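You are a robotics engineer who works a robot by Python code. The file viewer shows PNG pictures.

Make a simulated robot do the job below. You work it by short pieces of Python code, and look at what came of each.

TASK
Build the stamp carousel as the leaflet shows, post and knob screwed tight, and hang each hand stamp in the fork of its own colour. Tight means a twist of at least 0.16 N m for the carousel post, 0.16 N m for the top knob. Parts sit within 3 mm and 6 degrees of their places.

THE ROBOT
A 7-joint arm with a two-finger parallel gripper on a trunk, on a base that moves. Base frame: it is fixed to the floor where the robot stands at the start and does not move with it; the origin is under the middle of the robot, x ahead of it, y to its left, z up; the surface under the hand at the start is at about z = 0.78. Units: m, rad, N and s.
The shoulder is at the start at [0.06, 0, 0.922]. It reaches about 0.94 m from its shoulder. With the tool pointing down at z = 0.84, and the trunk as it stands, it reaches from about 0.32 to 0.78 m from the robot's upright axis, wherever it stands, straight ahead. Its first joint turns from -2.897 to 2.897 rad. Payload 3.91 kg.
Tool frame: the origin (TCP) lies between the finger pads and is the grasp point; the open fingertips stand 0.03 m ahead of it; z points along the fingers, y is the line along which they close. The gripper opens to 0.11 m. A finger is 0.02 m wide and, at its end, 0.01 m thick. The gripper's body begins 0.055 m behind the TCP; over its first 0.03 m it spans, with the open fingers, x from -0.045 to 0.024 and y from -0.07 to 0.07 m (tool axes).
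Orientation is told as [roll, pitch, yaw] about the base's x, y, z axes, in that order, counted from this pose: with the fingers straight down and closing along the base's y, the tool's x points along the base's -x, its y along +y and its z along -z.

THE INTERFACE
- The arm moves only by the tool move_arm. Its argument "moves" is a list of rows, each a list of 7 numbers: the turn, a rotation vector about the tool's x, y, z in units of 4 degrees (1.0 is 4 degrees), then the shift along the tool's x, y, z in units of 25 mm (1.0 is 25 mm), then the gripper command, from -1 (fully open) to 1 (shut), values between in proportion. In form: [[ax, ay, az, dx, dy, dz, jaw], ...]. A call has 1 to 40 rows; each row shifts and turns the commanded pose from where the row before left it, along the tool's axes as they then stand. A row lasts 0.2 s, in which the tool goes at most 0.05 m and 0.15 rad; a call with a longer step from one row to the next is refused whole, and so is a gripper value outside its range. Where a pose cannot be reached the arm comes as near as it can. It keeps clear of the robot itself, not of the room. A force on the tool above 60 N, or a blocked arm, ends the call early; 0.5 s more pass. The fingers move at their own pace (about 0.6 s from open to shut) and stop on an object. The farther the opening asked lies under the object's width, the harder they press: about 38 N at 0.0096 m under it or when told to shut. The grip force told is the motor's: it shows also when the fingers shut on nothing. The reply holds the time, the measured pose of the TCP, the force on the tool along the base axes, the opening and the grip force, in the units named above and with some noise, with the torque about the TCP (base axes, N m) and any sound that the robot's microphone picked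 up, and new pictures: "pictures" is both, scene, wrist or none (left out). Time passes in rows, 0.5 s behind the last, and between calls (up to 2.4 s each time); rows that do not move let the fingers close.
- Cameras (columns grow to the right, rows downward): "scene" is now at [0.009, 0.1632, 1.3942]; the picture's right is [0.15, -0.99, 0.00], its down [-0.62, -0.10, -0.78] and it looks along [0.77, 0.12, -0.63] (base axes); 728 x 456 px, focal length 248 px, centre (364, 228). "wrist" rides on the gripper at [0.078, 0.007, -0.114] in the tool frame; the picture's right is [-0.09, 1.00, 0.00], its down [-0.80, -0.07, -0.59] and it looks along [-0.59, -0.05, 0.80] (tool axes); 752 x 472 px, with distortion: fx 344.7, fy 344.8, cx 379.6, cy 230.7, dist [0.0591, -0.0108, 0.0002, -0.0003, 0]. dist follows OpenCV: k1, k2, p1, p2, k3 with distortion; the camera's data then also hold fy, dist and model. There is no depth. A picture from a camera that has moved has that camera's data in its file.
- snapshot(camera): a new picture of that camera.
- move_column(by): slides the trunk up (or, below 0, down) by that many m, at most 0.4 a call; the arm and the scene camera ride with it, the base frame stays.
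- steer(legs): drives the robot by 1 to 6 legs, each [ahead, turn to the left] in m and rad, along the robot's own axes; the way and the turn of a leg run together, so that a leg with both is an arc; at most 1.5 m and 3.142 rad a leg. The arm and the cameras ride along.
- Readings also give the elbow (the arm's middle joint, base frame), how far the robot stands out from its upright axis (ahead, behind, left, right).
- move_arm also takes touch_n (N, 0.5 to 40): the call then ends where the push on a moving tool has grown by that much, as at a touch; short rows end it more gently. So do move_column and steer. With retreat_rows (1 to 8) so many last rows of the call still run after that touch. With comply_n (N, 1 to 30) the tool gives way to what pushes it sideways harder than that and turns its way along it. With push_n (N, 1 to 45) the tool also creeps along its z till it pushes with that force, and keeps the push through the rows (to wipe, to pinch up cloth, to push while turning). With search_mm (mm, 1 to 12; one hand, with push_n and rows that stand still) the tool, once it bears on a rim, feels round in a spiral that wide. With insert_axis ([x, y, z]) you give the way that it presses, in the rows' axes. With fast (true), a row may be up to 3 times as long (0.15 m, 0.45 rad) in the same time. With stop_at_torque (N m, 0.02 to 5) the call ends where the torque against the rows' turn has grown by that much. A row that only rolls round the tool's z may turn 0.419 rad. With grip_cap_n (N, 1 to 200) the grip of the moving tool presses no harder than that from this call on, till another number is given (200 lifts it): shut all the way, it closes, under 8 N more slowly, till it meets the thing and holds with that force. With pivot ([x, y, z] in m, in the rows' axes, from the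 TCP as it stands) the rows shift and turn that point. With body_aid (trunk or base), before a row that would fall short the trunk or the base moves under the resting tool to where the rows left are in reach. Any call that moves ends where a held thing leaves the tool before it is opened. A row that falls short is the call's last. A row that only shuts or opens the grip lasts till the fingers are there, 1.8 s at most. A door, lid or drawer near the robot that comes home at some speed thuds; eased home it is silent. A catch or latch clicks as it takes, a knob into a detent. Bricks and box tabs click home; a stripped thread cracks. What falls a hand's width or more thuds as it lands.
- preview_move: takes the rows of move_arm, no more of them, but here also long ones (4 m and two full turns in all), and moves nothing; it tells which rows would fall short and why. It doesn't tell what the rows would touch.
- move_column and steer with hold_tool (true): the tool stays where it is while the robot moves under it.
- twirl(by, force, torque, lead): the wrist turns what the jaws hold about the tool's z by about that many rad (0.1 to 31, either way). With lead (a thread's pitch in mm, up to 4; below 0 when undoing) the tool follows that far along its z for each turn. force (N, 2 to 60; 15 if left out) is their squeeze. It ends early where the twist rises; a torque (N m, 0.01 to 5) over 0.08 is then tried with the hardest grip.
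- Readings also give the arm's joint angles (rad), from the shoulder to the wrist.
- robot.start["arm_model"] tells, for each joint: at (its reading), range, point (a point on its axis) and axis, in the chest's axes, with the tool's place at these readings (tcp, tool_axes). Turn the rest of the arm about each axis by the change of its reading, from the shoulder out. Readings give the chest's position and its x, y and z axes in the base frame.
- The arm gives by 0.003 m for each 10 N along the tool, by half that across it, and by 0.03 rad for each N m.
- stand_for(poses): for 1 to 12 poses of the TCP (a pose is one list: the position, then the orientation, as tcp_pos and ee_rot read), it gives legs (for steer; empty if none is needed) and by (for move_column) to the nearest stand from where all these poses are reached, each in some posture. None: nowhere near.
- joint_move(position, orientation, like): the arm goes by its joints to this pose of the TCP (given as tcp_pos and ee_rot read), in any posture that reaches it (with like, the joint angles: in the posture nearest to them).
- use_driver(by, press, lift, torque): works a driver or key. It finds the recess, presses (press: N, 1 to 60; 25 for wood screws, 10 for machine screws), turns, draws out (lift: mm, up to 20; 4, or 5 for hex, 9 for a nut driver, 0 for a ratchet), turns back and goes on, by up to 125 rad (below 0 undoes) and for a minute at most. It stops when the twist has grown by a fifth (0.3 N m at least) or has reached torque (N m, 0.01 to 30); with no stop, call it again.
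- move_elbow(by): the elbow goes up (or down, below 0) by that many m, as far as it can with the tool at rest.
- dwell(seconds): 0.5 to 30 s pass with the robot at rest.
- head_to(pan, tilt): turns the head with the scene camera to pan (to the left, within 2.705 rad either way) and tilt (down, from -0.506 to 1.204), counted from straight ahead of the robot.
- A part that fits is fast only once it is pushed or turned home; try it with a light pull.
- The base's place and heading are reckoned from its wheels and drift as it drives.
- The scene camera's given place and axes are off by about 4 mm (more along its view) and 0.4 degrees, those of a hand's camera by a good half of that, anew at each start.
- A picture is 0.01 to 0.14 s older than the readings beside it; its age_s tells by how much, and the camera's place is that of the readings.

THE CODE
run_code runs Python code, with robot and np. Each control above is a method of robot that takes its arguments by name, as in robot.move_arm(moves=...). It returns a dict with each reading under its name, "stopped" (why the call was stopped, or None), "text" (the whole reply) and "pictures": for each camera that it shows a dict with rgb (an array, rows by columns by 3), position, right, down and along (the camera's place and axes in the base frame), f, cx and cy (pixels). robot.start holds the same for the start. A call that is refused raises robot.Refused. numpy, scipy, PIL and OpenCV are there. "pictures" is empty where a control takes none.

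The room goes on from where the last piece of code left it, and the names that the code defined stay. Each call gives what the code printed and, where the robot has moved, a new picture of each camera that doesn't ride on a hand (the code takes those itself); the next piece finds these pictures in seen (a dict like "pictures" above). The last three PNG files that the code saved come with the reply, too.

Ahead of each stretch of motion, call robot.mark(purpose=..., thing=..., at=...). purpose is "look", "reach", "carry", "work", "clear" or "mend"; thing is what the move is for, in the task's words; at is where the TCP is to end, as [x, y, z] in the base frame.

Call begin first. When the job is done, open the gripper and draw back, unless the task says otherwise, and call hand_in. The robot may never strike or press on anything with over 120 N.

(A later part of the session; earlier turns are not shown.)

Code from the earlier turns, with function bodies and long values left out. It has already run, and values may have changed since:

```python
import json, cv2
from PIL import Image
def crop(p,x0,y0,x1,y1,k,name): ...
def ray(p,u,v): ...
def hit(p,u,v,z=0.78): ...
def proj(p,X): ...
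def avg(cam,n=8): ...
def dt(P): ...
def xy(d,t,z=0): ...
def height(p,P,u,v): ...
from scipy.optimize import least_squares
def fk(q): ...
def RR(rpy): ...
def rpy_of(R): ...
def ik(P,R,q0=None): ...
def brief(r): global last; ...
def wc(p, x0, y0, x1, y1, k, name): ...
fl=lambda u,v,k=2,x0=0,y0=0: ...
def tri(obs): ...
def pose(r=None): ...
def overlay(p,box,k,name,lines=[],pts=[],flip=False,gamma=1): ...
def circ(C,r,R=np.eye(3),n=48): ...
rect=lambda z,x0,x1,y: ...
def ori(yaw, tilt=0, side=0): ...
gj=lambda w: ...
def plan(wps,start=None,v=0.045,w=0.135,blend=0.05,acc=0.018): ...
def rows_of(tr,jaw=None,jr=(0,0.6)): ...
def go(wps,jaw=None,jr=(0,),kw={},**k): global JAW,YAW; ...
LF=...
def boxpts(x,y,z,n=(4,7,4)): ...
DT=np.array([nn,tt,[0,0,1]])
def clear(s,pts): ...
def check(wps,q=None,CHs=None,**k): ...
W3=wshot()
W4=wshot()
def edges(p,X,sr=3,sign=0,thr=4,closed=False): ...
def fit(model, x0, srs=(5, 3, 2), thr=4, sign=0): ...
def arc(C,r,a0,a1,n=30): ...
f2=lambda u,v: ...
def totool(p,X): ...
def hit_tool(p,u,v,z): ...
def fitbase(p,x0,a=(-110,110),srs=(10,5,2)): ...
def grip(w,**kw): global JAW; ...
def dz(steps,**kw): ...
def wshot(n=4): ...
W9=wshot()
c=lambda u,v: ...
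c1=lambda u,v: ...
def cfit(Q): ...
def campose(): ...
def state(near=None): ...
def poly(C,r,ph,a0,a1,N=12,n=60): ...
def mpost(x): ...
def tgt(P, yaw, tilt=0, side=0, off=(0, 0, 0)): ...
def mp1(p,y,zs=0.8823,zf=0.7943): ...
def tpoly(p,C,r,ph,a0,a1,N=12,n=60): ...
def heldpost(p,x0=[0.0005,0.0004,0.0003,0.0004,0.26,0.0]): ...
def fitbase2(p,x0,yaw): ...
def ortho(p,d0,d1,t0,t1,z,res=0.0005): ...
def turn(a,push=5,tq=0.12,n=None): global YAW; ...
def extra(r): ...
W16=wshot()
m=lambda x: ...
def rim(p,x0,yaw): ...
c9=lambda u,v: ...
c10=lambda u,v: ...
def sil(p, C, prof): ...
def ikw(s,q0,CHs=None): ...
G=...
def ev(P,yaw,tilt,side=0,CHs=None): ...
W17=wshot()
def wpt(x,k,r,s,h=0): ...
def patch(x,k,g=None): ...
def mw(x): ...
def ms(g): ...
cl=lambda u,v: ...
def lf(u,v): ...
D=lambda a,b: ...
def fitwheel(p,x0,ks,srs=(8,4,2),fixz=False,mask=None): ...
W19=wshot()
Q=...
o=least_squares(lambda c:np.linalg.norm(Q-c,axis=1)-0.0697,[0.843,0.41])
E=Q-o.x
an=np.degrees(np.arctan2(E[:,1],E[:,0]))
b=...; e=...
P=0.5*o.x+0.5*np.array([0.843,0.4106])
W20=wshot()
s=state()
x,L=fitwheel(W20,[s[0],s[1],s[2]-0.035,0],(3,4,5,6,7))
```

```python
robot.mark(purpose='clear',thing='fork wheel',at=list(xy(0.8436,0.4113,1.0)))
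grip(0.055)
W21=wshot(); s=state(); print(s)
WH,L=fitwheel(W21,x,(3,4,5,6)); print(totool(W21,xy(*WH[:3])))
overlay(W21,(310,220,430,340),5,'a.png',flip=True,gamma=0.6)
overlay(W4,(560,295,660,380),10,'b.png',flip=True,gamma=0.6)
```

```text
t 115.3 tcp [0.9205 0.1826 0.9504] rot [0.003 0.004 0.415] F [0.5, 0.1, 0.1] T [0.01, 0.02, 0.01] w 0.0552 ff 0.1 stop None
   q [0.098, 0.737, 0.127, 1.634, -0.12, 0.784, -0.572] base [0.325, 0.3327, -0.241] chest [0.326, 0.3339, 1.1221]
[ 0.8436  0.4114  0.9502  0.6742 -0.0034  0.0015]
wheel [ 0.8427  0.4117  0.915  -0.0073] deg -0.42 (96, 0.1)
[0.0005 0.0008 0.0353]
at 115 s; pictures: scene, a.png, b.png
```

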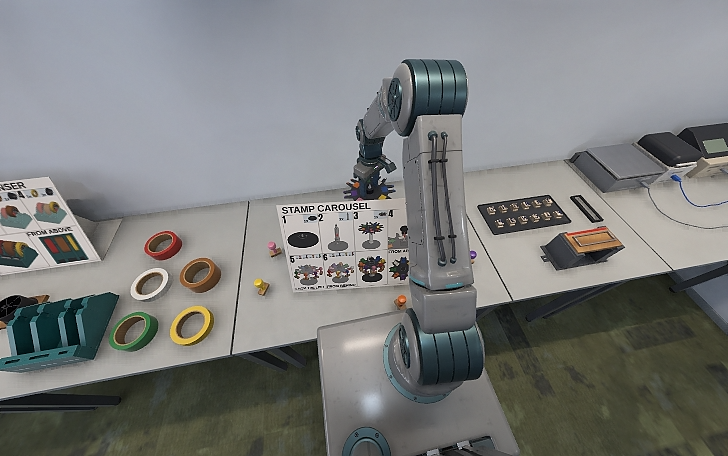

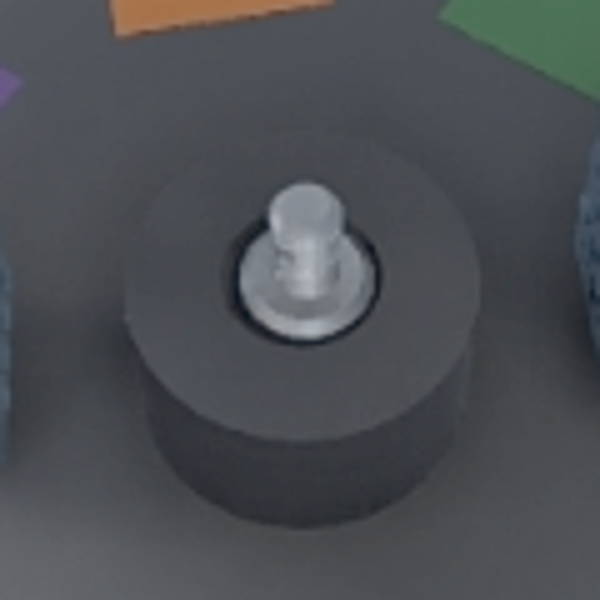

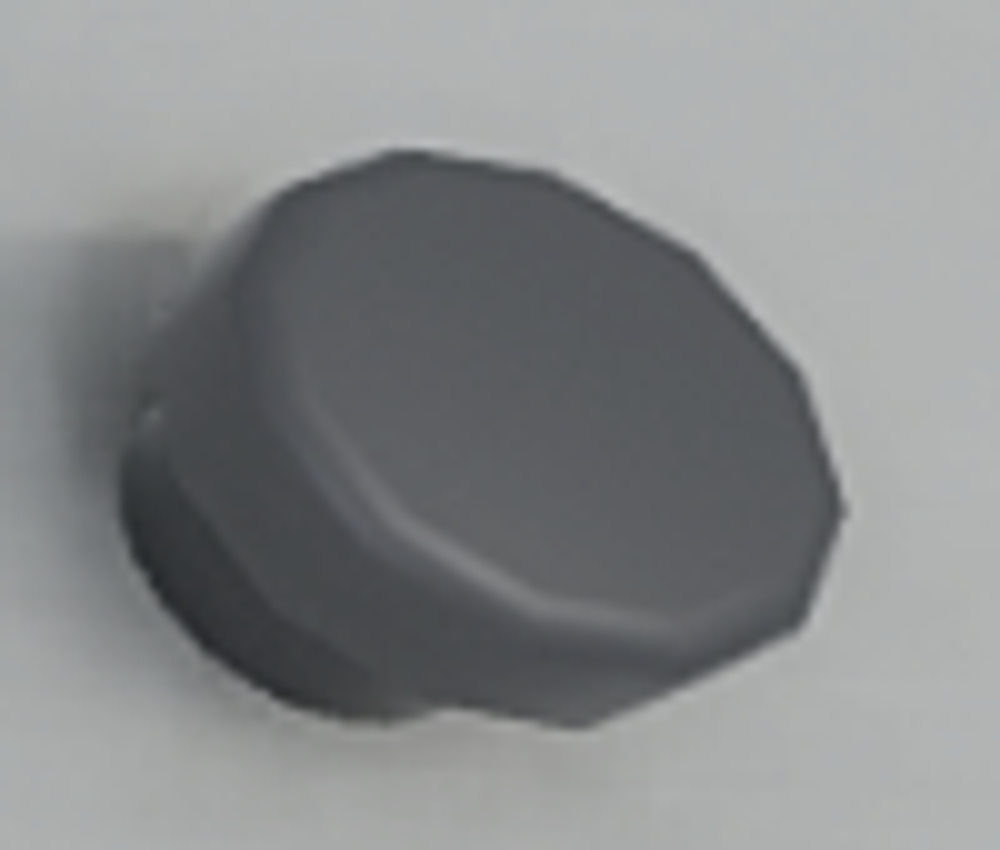

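```python
k,an=cfit([dt(hit(W4,*fl(u,v,10,560,295),0.804)) for u,v in [(280,195),(398,148),(550,172),(698,255),(802,378),(846,510),(805,625)]]); print(k,an)
ph=np.degrees(np.angle(np.exp(1j*12*np.radians(an)).mean()))/12; print(ph)
ky=np.radians((ph+15)%30); print(ky)
s=state()
wp=[(s[0],s[1],1.02,s[3]),(k[0],k[1],1.0,ky),(k[0],k[1],0.87,ky)]
q,tr=check(wp+[(k[0],k[1],0.82,ky)],blend=[0.03,0.1,0.01])
robot.mark(purpose='reach',thing='top knob',at=list(xy(k[0],k[1],0.821)))
r=go(wp,blend=[0.03,0.1],acc=0.013)
```

```text
[0.8989 0.1015 0.0154] [  32.6    0.3  -30.9  -60.8  -89.9 -119.  -150. ]
0.31938783512305996
0.2673737571128636
n 14 min hand-leaflet, arm-leaflet, wall, -ikerr [ 0.0635  0.1043  0.045  -0.    ] at [ 0 14 11  2] q end [ 0.52  1.27  0.09  0.92 -0.11  0.95 -0.68] q7 -0.69 -0.61
t 118.5 tcp [ 0.8961 -0.1282  0.8702] rot [0.003 0.001 0.013] F [0.7, 0.2, -0.3] T [0.01, 0.05, -0.02] w 0.0552 ff 0.1 stop None
   q [0.492, 1.183, 0.028, 0.955, -0.028, 1.005, -0.721] base [0.325, 0.3327, -0.241] chest [0.326, 0.3337, 1.1221]
   rows 14 state [0.9011 0.1033 0.8703 0.2728 0.003  0.0013] err [0.0022 0.0018 0.0003 0.0054 0.003  0.0013]
    ["joints allow a turn about the tool's z of: [4.189, -2.618]"]
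at 119 s; pictures: scene
```

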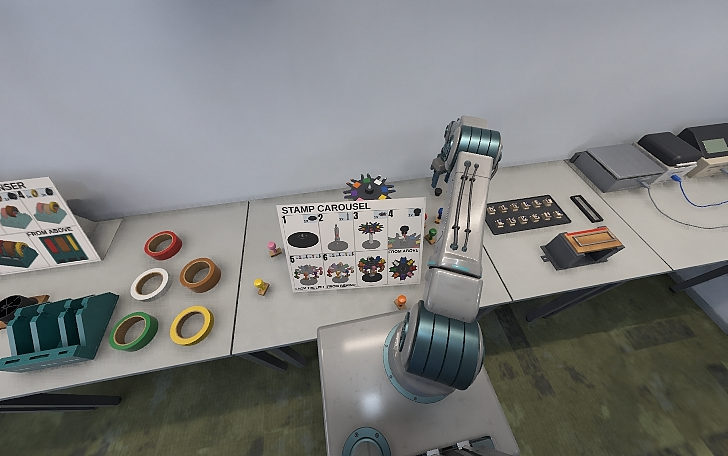

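```python
W22=wshot(); s=state(); print(s); y=np.degrees(s[3])
m=lambda x:[(W22,poly(x,x[3],x[4],y-90,y+90)),(W4,poly(x,x[3],x[4],-150,20))]
K,e=fit(m,[k[0],k[1],0.804,k[2],np.radians(ph)],srs=(8,4,2)); print(K,e)
overlay(W22,(320,285,430,385),9,'a.png',[poly(K,K[3],K[4],0,360,n=200),poly([K[0],K[1],K[2]-0.011],K[3],K[4],y+90,y+270,n=100),arc([K[0],K[1],0.78],0.011,y+90,y+270)],flip=True,gamma=0.6)
```

```text
[0.9011 0.1033 0.8703 0.2728 0.003  0.0013]
[ 0.8996  0.1012  0.8031  0.0159 -0.    ] (120, 0.27)
at 119 s; pictures: a.png
```

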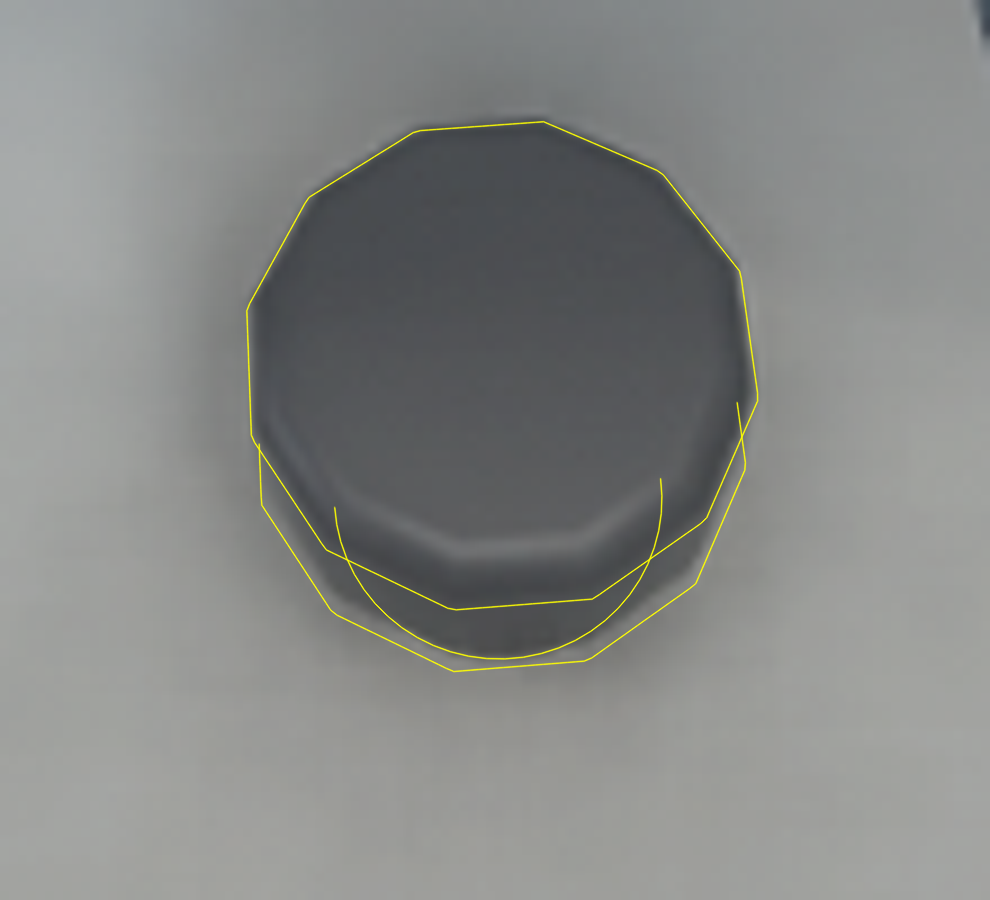

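```python
a=tgt([K[0]+0.0002,K[1],0.819],0.262)
r=go([a+[0,0,0.03,0,0,0],a],acc=0.007,blend=0.01)
W23=wshot()
def heldknob(p,x0=[0.0006,0.0006,0.016,0.262]):
    m=lambda x:[(p,tpoly(p,x,0.0159,x[3],95,265))]
    x,e=fit(m,x0,srs=(8,4,2)); print('knob in tool',x,e); return x,[tpoly(p,x,0.0159,x[3],0,360,n=200)]
xk,L=heldknob(W23); overlay(W23,(300,215,450,340),7,'a.png',L,flip=True,gamma=0.6)
```

```text
t 120.1 tcp [ 0.8943 -0.1328  0.8192] rot [ 0.     0.004 -0.002] F [0.0, 0.7, 0.7] T [0.01, -0.03, 0.04] w 0.0552 ff 0.0 stop None
   q [0.494, 1.278, 0.021, 0.909, -0.03, 0.958, -0.71] base [0.325, 0.3327, -0.241] chest [0.3259, 0.3337, 1.1221]
   rows 6 state [ 0.8995  0.0987  0.8194  0.2573 -0.0026 -0.0008] err [-0.001  -0.0023  0.0004 -0.0047 -0.0026 -0.0008]
    ["joints allow a turn about the tool's z of: [4.014, -2.618]"]
knob in tool [-0.0029  0.0009  0.0203  0.2593] (60, 0.1)
at 120 s; pictures: scene, a.png
```

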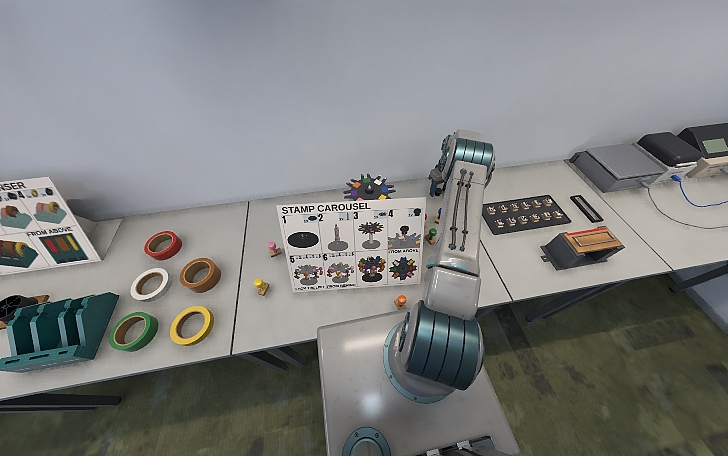

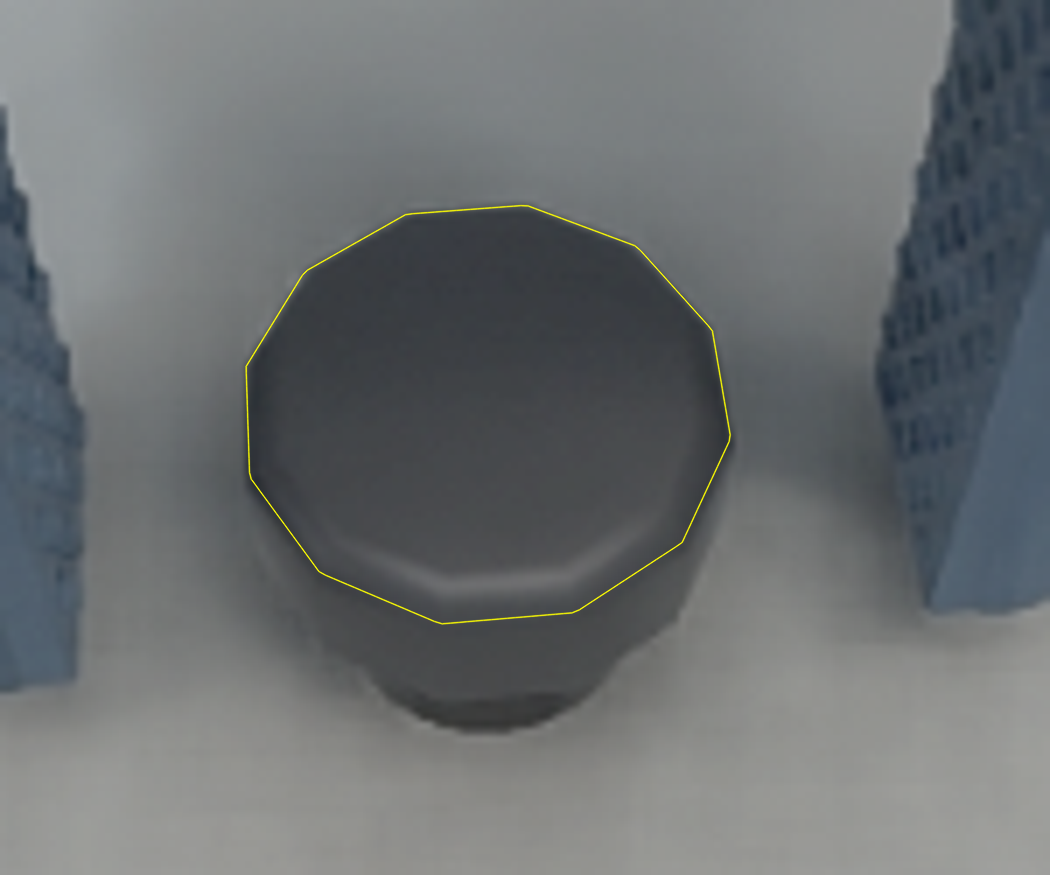

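```python
for ps in ((W22,W23),):
    m=lambda x:[(p,poly(x,x[3],x[4],15-85,15+85)) for p in ps]
    K,e=fit(m,[0.8996,0.1012,0.803,0.0156,0],srs=(8,4,2)); print(K,e,totool(W23,xy(*K[:3])))
for z in (0.801,0.803,0.805):
    o=[]
    for p,a0,a1 in ((W22,-70,100),(W23,-70,100),(W4,-140,10),(W3,-120,40)):
        k2,e=fit(lambda x:[(p,poly([x[0],x[1],z],x[2],0,a0,a1))],[0.8996,0.1012,0.0156],srs=(8,4,2) if p is not W3 else (3,2)); o.append(k2)
    print(z,o,totool(W23,xy(o[1][0],o[1][1],z)))
for p,z in ((W23,0.78),(W23,0.779)):
    Q=[dt(hit(p,*fl(u,v,7,300,215),z)) for u,v in [(372,682),(400,710),(440,729),(490,735),(540,724),(585,699),(612,668)]]; print(cfit(Q)[0])
print(cfit([dt(hit(W4,*fl(u,v,10,560,295),0.78)) for u,v in [(122,470),(125,530),(160,600),(220,665),(300,712),(380,725),(430,715)]])[0])
```

```text
[0.902  0.1014 0.7984 0.0161 0.0033] (113, 0.21) [-0.0032  0.002   0.021 ]
0.801 [array([0.901 , 0.1014, 0.0159]), array([0.9009, 0.1001, 0.0157]), array([0.9   , 0.0991, 0.0155]), array([0.899 , 0.0998, 0.0158])] [-0.0017  0.001   0.0184]
0.803 [array([0.9001, 0.1013, 0.0157]), array([0.8997, 0.0998, 0.0154]), array([0.8993, 0.1006, 0.0154]), array([0.8983, 0.1004, 0.0158])] [-0.0005  0.0011  0.0164]
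0.805 [array([0.8993, 0.1011, 0.0155]), array([0.8985, 0.0996, 0.0152]), array([0.8987, 0.1021, 0.0152]), array([0.8975, 0.1011, 0.0157])] [0.0007 0.0012 0.0144]
[0.8976 0.0996 0.01  ]
[0.8981 0.0997 0.0101]
[0.8983 0.1028 0.0106]
at 120 s; pictures: none, as the robot has not moved
```

```python
JAW=0
r=brief(robot.move_arm(moves=[[0,0,0,-0.0007/0.025,0.0004/0.025,0,gj(0.04)],[0,0,0,0,0,0,1]]))
s=state()
wp=[(s[0],s[1],0.93,s[3]),(0.87,0.25,1.03,0.8),(0.8432,0.4112,1.03,1.5),(0.8432,0.4112,0.998,1.5)]
q,tr=check(wp,blend=[0.06,0.08,0.016],acc=0.011)
robot.mark(purpose='carry',thing='top knob',at=list(xy(0.843,0.411,0.978)))
if 0.027<r['width']<0.034: r=go(wp,blend=[0.06,0.08,0.016],acc=0.011)
```

```text
t 121.1 tcp [ 0.8947 -0.1324  0.8188] rot [ 0.     0.004 -0.002] F [-0.4, 0.9, -0.3] T [0.01, -0.03, -0.01] w 0.0306 ff 38.1 stop None
   q [0.492, 1.279, 0.021, 0.908, -0.028, 0.958, -0.709] base [0.325, 0.3327, -0.241] chest [0.3259, 0.3338, 1.1221]
n 16 min hand-leaflet, arm-leaflet, wall, -ikerr [ 0.092   0.1027  0.0443 -0.    ] at [16  0  0 15] q end [ 0.2   0.67  0.27  1.62 -0.22  0.88 -1.33] q7 -1.34 -0.67
t 124.8 tcp [0.9189 0.1833 0.9979] rot [0.002 0.001 1.237] F [0.2, -0.2, -0.8] T [0.02, 0.06, 0.0] w 0.0306 ff 37.4 stop None
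   q [0.236, 0.679, 0.326, 1.618, -0.264, 0.892, -1.29] base [0.325, 0.3327, -0.241] chest [0.326, 0.3338, 1.1221]
   rows 16 state [ 0.8429  0.4119  0.9971  1.4975 -0.0008  0.0002] err [-0.0003  0.0007 -0.0009 -0.0025 -0.0008  0.0002]
    ["joints allow a turn about the tool's z of: [5.236, -2.269]"]
at 125 s; pictures: scene
```

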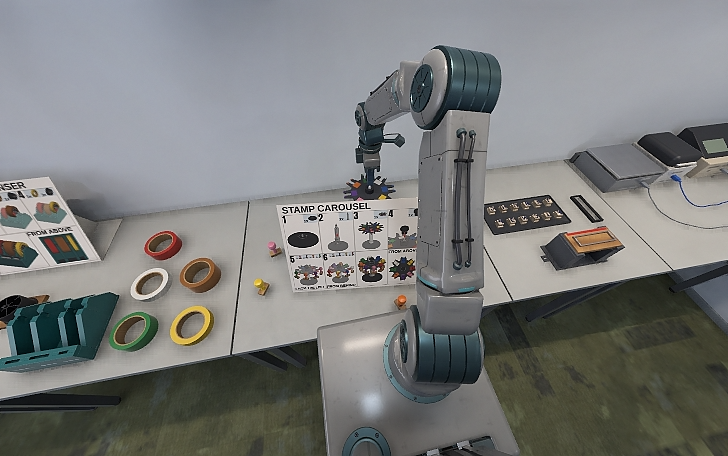

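```python
W24=wshot(); s=state(); print(s)
xk,L=heldknob(W24,[-0.002,0.0006,0.02,0.262])
WH,L2=fitwheel(W24,WH,(4,5,6,7,0)); print(totool(W24,xy(*WH[:2],0.943)))
overlay(W24,(220,195,530,472),4,'a.png',L+L2,flip=True,gamma=0.6)
```

```text
[ 0.8429  0.4119  0.9971  1.4975 -0.0008  0.0002]
knob in tool [-0.0022  0.0005  0.0189  0.2532] (60, 0.17)
wheel [ 0.842   0.4121  0.9151 -0.0085] deg -0.49 (120, 0.1)
[-0.0002  0.0009  0.0541]
at 125 s; pictures: a.png
```

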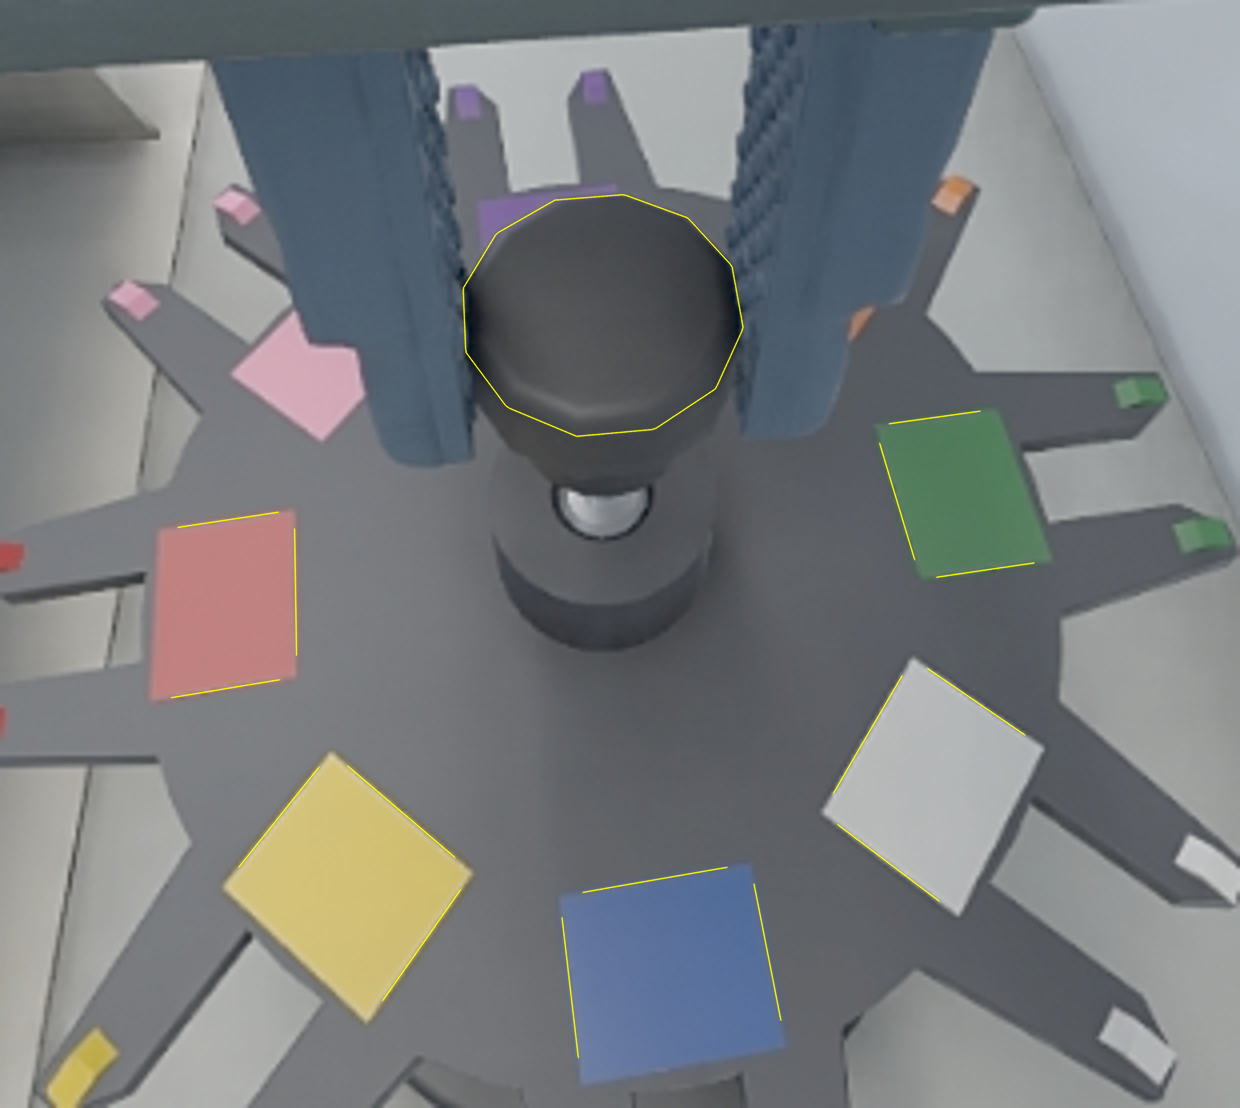

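```python
r=brief(robot.move_arm(moves=[[0,0,0,-0.0002/0.025,0.0003/0.025,0.004/0.025,1],[0,0,0,0,0,0.004/0.025,1],[0,0,0,0,0,0.003/0.025,1]]+[[0,0,0,0,0,0.002/0.025,1]]*7,touch_n=4)); print(state())
W25=wshot(); xk,L=heldknob(W25,xk); WH,L2=fitwheel(W25,WH,(4,5,6,7)); print(totool(W25,xy(*WH[:2],0.943)),totool(W25,xy(*WH[:3])))
overlay(W25,(290,215,460,360),6,'a.png',flip=True,gamma=0.6)
```

```text
t 126.9 tcp [0.9189 0.1826 0.9802] rot [0.002 0.002 1.237] F [2.2, -0.2, -0.5] T [-0.03, 0.02, 0.02] w 0.0306 ff 38.2 stop stopped in row 8: the force on the tool changed by as much as was asked; the commanded pose now lies on the row's line, as far along as the tool got
   q [0.229, 0.703, 0.316, 1.632, -0.276, 0.85, -1.279] base [0.325, 0.3326, -0.241] chest [0.3262, 0.3338, 1.122]
[ 0.8432  0.4118  0.9793  1.4991 -0.0024 -0.0001]
knob in tool [-0.002   0.0006  0.0186  0.2642] (60, 0.18)
wheel [ 0.8424  0.412   0.9156 -0.0073] deg -0.42 (96, 0.09)
[-0.0003  0.0008  0.0363] [-0.0003  0.0008  0.0638]
at 127 s; pictures: scene, a.png
```

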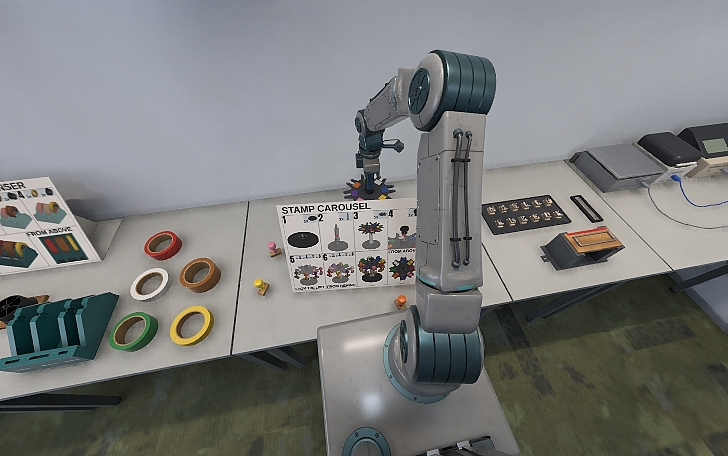

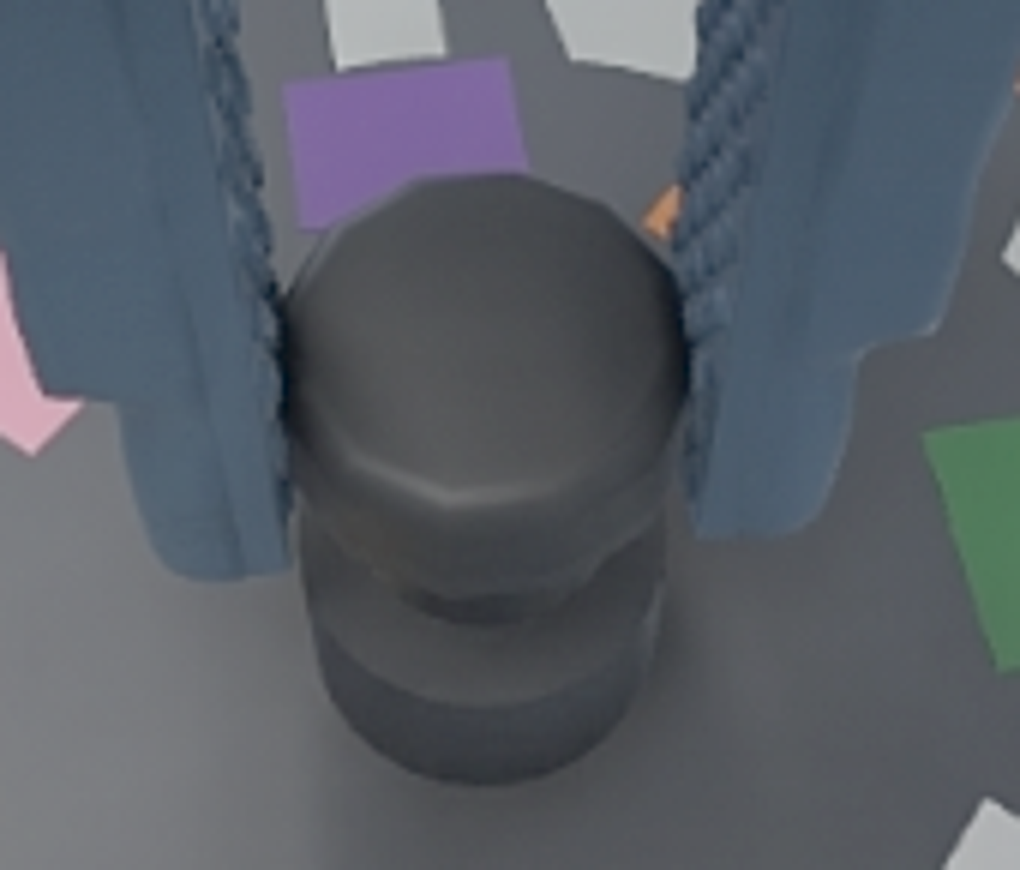

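```python
robot.mark(purpose='work',thing='top knob',at=list(xy(0.843,0.4115,0.975)))
r=turn(3.2)
p=wshot(); WH,L2=fitwheel(p,WH,(0,1,2,3)); print(totool(p,xy(*WH[:3])))
if r['stopped'] is None:
    r=brief(robot.twirl(by=31,force=15,torque=0.24,lead=1.0)); extra(r); YAW=0; s=state(); YAW=s[3]; JAW=r['width']; print(s)
```

```text
t 129.2 tcp [0.9187 0.1828 0.9796] rot [ 0.004 -0.004 -1.953] F [1.0, -2.8, 5.8] T [-0.02, 0.03, 0.05] w 0.0306 ff 38.2 stop None
   q [-0.309, 0.73, -0.456, 1.635, 0.391, 0.866, 1.408] base [0.3249, 0.3327, -0.241] chest [0.3257, 0.3338, 1.1221]
   state [ 0.8408  0.4103  0.9771 -1.6949  0.0031  0.0025] ["joints allow a turn about the tool's z of: [2.094, -5.411]"]
wheel [ 0.8416  0.411   0.9139 -0.0144] deg -0.82 (96, 0.09)
[0.001  0.0005 0.0632]
t 184.2 tcp [0.9202 0.183  0.9754] rot [-0.014 -0.012 -0.761] F [1.2, 0.4, -0.9] T [0.0, -0.02, 0.0] w 0.0476 ff 0.0 stop the twist at the wrist rose to the torque asked for
   q [-0.084, 0.693, -0.122, 1.634, 0.084, 0.819, 0.452] base [0.325, 0.3327, -0.241] chest [0.3259, 0.3339, 1.1221]
['mean force: [0.16, 0.06, 0.27]', 'fingers rolled: 21.764', 'strokes: 10']
[ 0.8416  0.41    0.974  -0.5015  0.0131 -0.0142]
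at 184 s; pictures: scene
```

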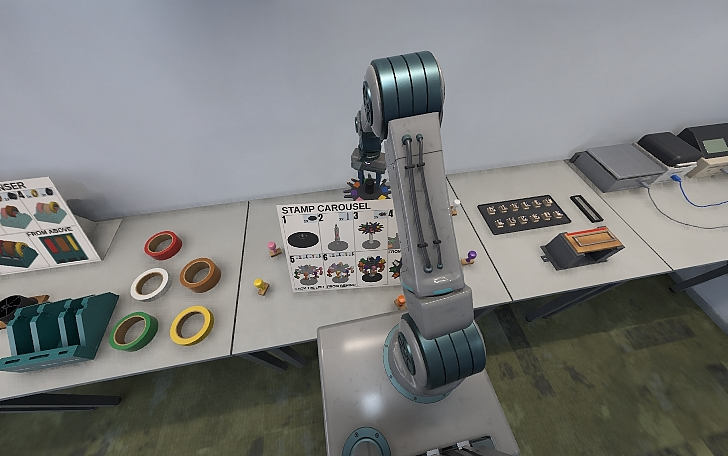

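```python
W26=wshot(); s=state(); print(s)
def vis(yaw,x,lim=100):
    return [k for k in range(8) if abs((np.degrees(x[3]-yaw)+45*k)%360-180)<lim]
WH,L2=fitwheel(W26,WH,vis(s[3],WH)); print(totool(W26,xy(*WH[:3])))
def knobh(p,W,yaw):
    y=np.degrees(yaw); m=lambda x:[(p,poly([W[0],W[1],x[0]],0.0154,x[1],y-60,y+60))]
    x,e=sorted([fit(m,[z,ph],srs=(5,3,2)) for z in (0.958,0.962) for ph in (0,0.26)],key=lambda o:o[1][1])[0]; print('knob band over plate',x[0]-W[2],e); return [X for _,X in m(x)]
L=knobh(W26,WH,s[3]); knobh(W25,[0.8424,0.412,0.9156],1.499)
overlay(W26,(220,195,530,472),4,'a.png',L+L2,flip=True,gamma=0.6)
overlay(W26,(290,215,460,360),6,'b.png',flip=True,gamma=0.6)
```

```text
[ 0.8416  0.41    0.974  -0.5015  0.0131 -0.0142]
wheel [ 0.8422  0.4104  0.9147 -0.0461] deg -2.64 (96, 0.1)
[0.0005 0.0014 0.0593]
knob band over plate 0.045715750325531546 (60, 0.5)
knob band over plate 0.0483381906574899 (60, 0.1)
at 184 s; pictures: a.png, b.png
```

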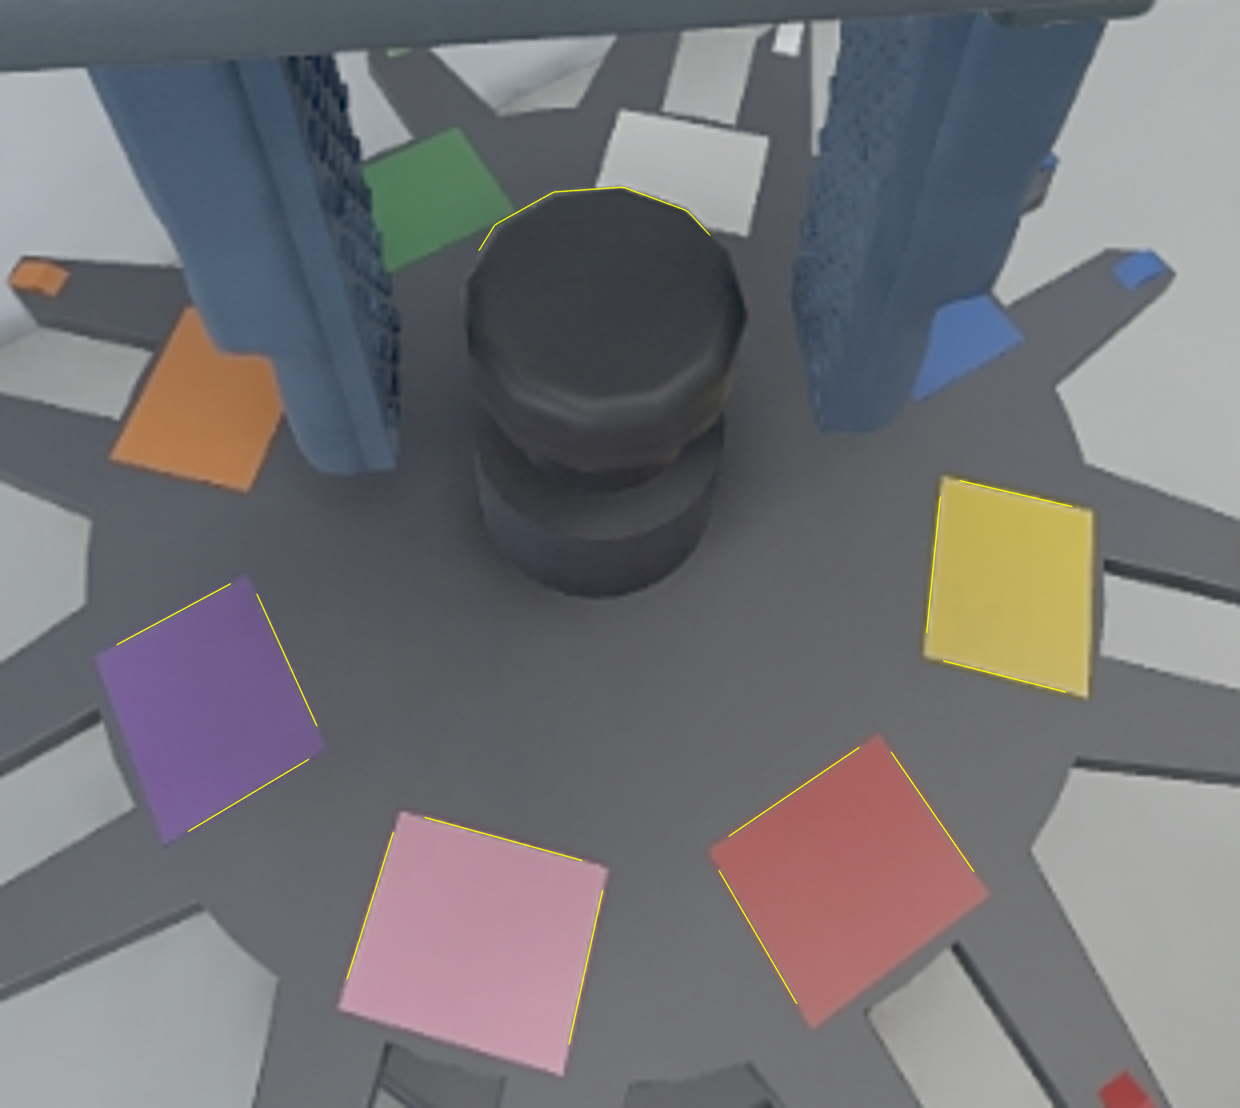

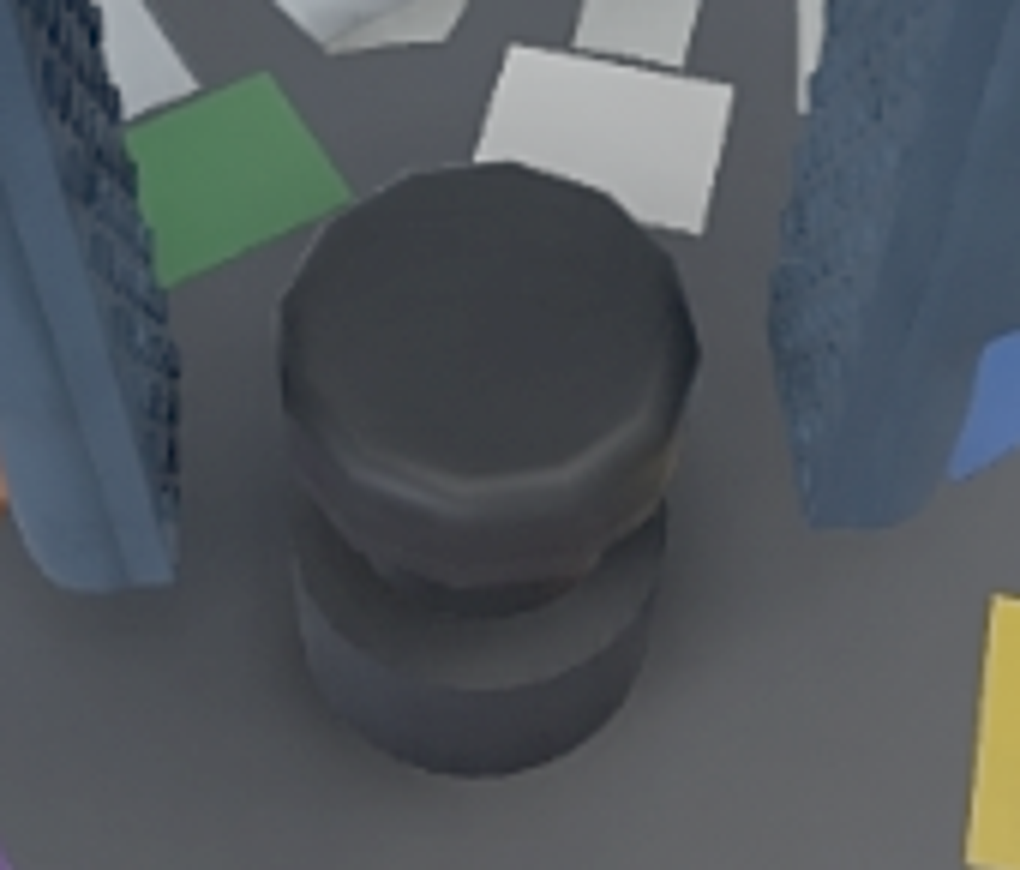

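```python
TG=[0.0065,0.0190,0.0153,0.006]
def tines(p,x,k,g=None):
    hw,o1,o2,th=TG if g is None else g; out=[]; cam=dt(p['position']); a=x[3]+k*np.pi/4; tv=np.array([-np.sin(a),np.cos(a)]); rv=np.array([np.cos(a),np.sin(a)])
    cs=(cam[:2]-x[:2])@tv; cr=(cam[:2]-x[:2])@rv; u=np.linspace(0,1,8)
    for sg in (1,-1):
        out.append(wpt(x,k,0.071+0.012*u,sg*hw,-th if sg*cs<hw else 0))
        sl=(o2-o1)/0.025
        out.append(wpt(x,k,0.069+0.019*u,sg*(o1+sl*(0.004+0.019*u)),-th if sg*cs>o1+sl*(cr-0.065) else 0))
    return out
x17=np.array([0.8852,0.678,0.785,0.1717]); x24=np.array([0.842,0.4121,0.9151,-0.0085])
g,e=fit(lambda g:[(W17,X) for k in (1,3,6,7) for X in tines(W17,x17,k,g)]+[(W24,X) for k in (0,4) for X in tines(W24,x24,k,g)],TG,srs=(3,2)); print(g,e); TG=list(g)
print(fit(lambda g:[(W17,wpt(x17,k,g[0],np.linspace(-0.01,0.01,8))) for k in (3,4,5,6)],[0.064],srs=(2,1.5)))
def block(C,al,z,L=0.0196,Wd=0.0097,n=8):
    a=np.array([np.cos(al),np.sin(al),0]); b=np.array([-np.sin(al),np.cos(al),0]); c=np.array([C[0],C[1],z]); u=np.linspace(-0.85,0.85,n)[:,None]
    return [(c+s*L*a+u*Wd*b)@DT for s in (1,-1)]+[(c+s*Wd*b+np.linspace(-0.92,0.92,2*n)[:,None]*L*a)@DT for s in (1,-1)]
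PROF=[(0.0,0.0111),(0.004,0.0128),(0.010,0.0135),(0.015,0.013),(0.019,0.0118),(0.024,0.0056),(0.034,0.0056),(0.044,0.0058),(0.0495,0.0078)]
def stampmask(p,C,m=None,grow=0.0008,blockal=None):
    m=np.zeros(p['rgb'].shape[:2],np.uint8) if m is None else m
    for rg in (PROF[:5],PROF[5:8],PROF[7:]):
        X=np.concatenate([arc([C[0],C[1],C[2]-h],r+grow,0,360,24) for h,r in rg])
        if ((X-p['position'])@p['along']).min()>0.03: cv2.fillConvexPoly(m,cv2.convexHull(np.clip(proj(p,X),-3000,3000).round().astype(np.int32)),1)
    if blockal is not None:
        X=np.concatenate(block(C,blockal,C[2]-0.0495,0.024,0.013)+block(C,blockal,C[2]-0.062,0.024,0.013))
        if ((X-p['position'])@p['along']).min()>0.03: cv2.fillConvexPoly(m,cv2.convexHull(np.clip(proj(p,X),-3000,3000).round().astype(np.int32)),1)
    return m
def handmask(p):
    m=np.zeros(p['rgb'].shape[:2],np.uint8); w=p['w']/2
    for sg in (1,-1):
        for th,z0,z1 in ((0.012,0.01,0.0315),(0.019,-0.05,0.014)):
            X=p['T']+boxpts((-0.0115,0.012),(sg*(w-0.0015),sg*(w+th)),(z0,z1),(2,2,2))@p['R'].T; cv2.fillConvexPoly(m,cv2.convexHull(proj(p,X).round().astype(np.int32)),1)
    cv2.fillConvexPoly(m,np.array([[751-140,471-221],[751-602,471-191],[751-660,471-130],[0,471],[751,471],[751-68,471-150]],np.int32),1)
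    return m
def fitm(model,x0,maskf,srs=(8,4,2),thr=3,prior=None):
    x=np.array(x0,float); x0=x.copy()
    for sr in srs:
        M=maskf(x); E=[]
        for p,X,use in model(x):
            e,n,ok=edges(p,X,sr,0,thr); q=np.clip(proj(p,X).round().astype(int),0,[751,471]); ok&=M[use][q[:,1],q[:,0]]==0; E.append((e,n,ok))
        f0=lambda x:np.concatenate([(((proj(p,X)-e)*n).sum(1))[ok] for (p,X,_),(e,n,ok) in zip(model(x),E)])
        f=f0 if prior is None else (lambda x:np.r_[f0(x),0.1*(x-x0)/np.array(prior)])
        o=least_squares(f,x,loss='cauchy',f_scale=max(0.4,sr/5),x_scale=0.01); x=o.x
    r=f0(x); pts=np.concatenate([X[ok] for (p,X,_),(e,n,ok) in zip(model(x),E)])
    return x,(len(r),round(float(np.median(abs(r))),2),int((abs(r)<0.6).sum())),pts
def stampmodel(p,x):
    # x: head top d,t,z, block angle, block offset d,t
    B=[x[0]+x[4],x[1]+x[5]]; zb=x[2]-0.0495; cam=dt(p['position']); a0=np.degrees(np.arctan2(cam[1]-x[1],cam[0]-x[0]))
    return [(p,arc(x,0.0111,a0-70,a0+70,24),0),(p,arc(x,0.0111,a0+140,a0+220,16),0),(p,arc([*B,zb],0.0078,a0-80,a0+80,20),2)]+[(p,X,1) for X in block(B,x[3],zb)]
def fitstamp(p,x0,free=False,multi=False,extra=None):
    hm=handmask(p)
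    if extra is not None: hm=hm|extra
    full=(lambda x:np.r_[x[0],x[1],x0[2],x[2],x[3],x[4]]) if free else (lambda x:np.r_[x[0],x[1],x0[2],x[2],0,0])
    def mk(x):
        x=full(x); h=hm.copy(); X=np.concatenate([arc([x[0],x[1],x[2]-a],r+0.0006,0,360,24) for a,r in PROF[:5]]); cv2.fillConvexPoly(h,cv2.convexHull(proj(p,X).round().astype(np.int32)),1)
        return [hm,stampmask(p,x,hm.copy()),h]
    st=[(0,0,0)]+([(a,b,c) for a in (-0.004,0.004) for b in (-0.004,0.004) for c in (-0.1,0.1)] if multi else [])
    res=[fitm(lambda x:stampmodel(p,full(x)),[x0[0]+a,x0[1]+b,x0[3]+c]+([0,0] if free else []),mk) for a,b,c in st]
    x,e,pts=max(res,key=lambda r:r[1][2]); x=full(x); print('stamp',x,'deg',np.degrees(x[3]).round(1),e); return x,pts
def dots(p,box,k,name,pts,lines=[],gamma=0.75):
    im=overlay(p,box,k,None,lines,flip=True,gamma=gamma); q=((np.array([751,471])-proj(p,pts))+.5-box[:2])*k-.5
    for u,v in q: cv2.circle(im,(int(round(u)),int(round(v))),1,(0,255,255),-1)
    Image.fromarray(im).save(name)
xs,pts=fitstamp(W9,[0.5675,0.114,0.8417,np.pi/2]); dots(W9,(330,255,410,330),8,'a.png',pts)
ST=dict(pink=[0.7281,0.7761,110],purple=[xs[0],xs[1],np.degrees(xs[3])],orange=[0.457,0.38,0],green=[0.680,0.212,22],white=[0.792,0.075,-3],blue=[0.764,0.146,-40],yellow=[0.592,0.814,-32],red=[0.753,0.223,27])
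GO=(0,0,0.0245)
a=tgt([*ST['pink'][:2],0.832],np.radians(-110),np.radians(16),off=GO); print(a)
s=state()
wp=[(s[0],s[1]+0.005,1.04,s[3]-0.1),(0.85,0.70,1.06,-1.3,0.1),(0.78,0.80,1.03,-1.75,0.24),a+[0.005,0.005,0.11,0,0,0],a+[0,0,0.06,0,0,0]]
q,tr=check(wp+[a],blend=[0.03,0.08,0.06,0.04,0.01]); q,tr=check(wp,blend=[0.03,0.08,0.06,0.04,0.01])
print(robot.preview_move(moves=rows_of(tr))['text'])
```

```text
[0.0066 0.0191 0.0152 0.0054] (191, 0.1)
(array([0.0644]), (32, 0.08))
stamp [0.5675 0.1137 0.8417 1.5463 0.     0.    ] deg 88.6 (96, 0.22, 81)
[ 0.7298  0.782   0.8557 -1.9199  0.2793  0.    ]
n 18 min hand-leaflet, arm-leaflet, wall, -ikerr [ 0.0532  0.0657  0.0791 -0.    ] at [15 15  7 14] q end [-1.13  1.22 -0.74  1.28  0.62  1.15  2.3 ] q7 0.39 2.32
n 16 min hand-leaflet, arm-leaflet, wall, -ikerr [ 0.053   0.065   0.0791 -0.    ] at [16 16  7  5] q end [-1.14  1.11 -0.75  1.3   0.55  1.22  2.32] q7 0.39 2.33
every row is in reach
at 184 s; pictures: scene, a.png
```

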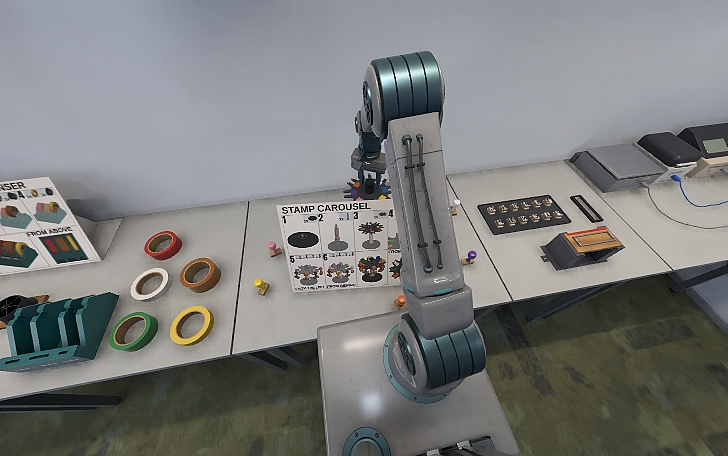

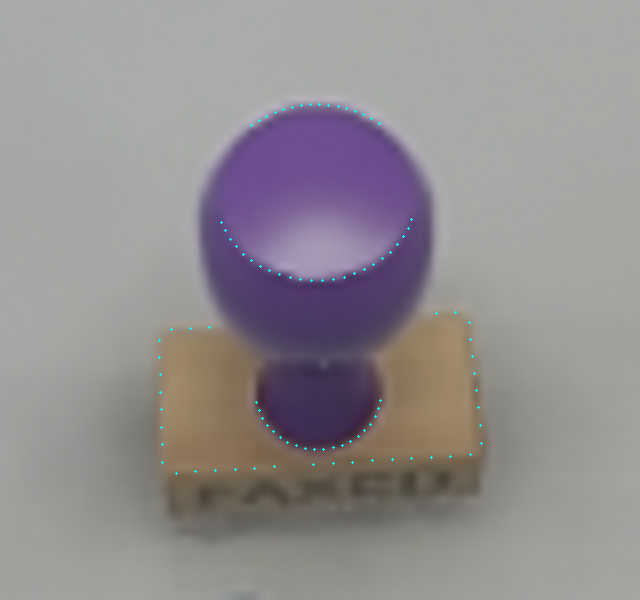

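```python
robot.mark(purpose='reach',thing='pink hand stamp',at=list(xy(*a[:3])))
r=go(wp,jaw=0.046,blend=[0.03,0.08,0.06,0.04,0.01],acc=0.013)
```

```text
t 188.1 tcp [0.907  0.571  0.9184] rot [-0.009 -0.278 -2.174] F [0.8, 0.2, 0.0] T [-0.03, 0.01, 0.0] w 0.0476 ff 0.0 stop None
   q [-0.967, 1.012, -0.417, 1.278, 0.241, 1.162, 2.501] base [0.325, 0.3327, -0.241] chest [0.326, 0.3341, 1.1221]
   rows 17 state [ 0.7317  0.7836  0.9169 -1.9178  0.282  -0.0059] err [ 0.0019  0.0016  0.0012  0.0021  0.0028 -0.0059]
    ["joints allow a turn about the tool's z of: [0.873, -6.283]"]
at 188 s; pictures: scene
```

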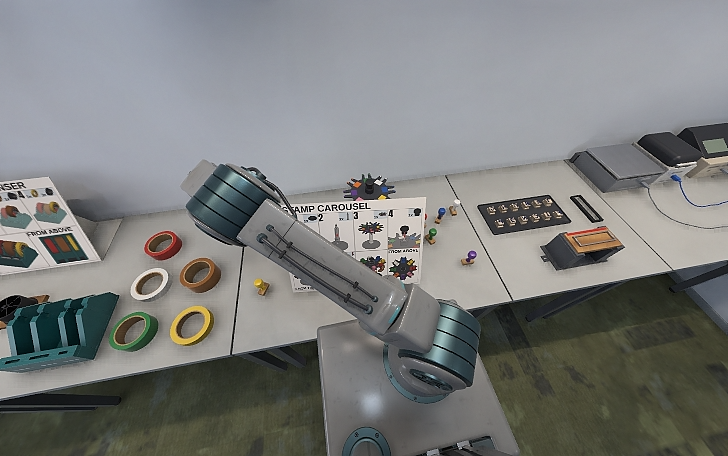

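```python
ZT=0.8417
p=wshot(); Wp=p
xs,pts=fitstamp(p,[*ST['pink'][:2],ZT,np.radians(ST['pink'][2])],multi=True); dots(p,(310,300,440,440),7,'a.png',pts)
overlay(p,(0,100,752,472),2,'b.png',[LF[-40:]@DT,np.array(G[40:])@DT],flip=True)
```

```text
stamp [0.7254 0.7732 0.8417 1.8687 0.     0.    ] deg 107.1 (89, 0.33, 67)
at 188 s; pictures: a.png, b.png
```

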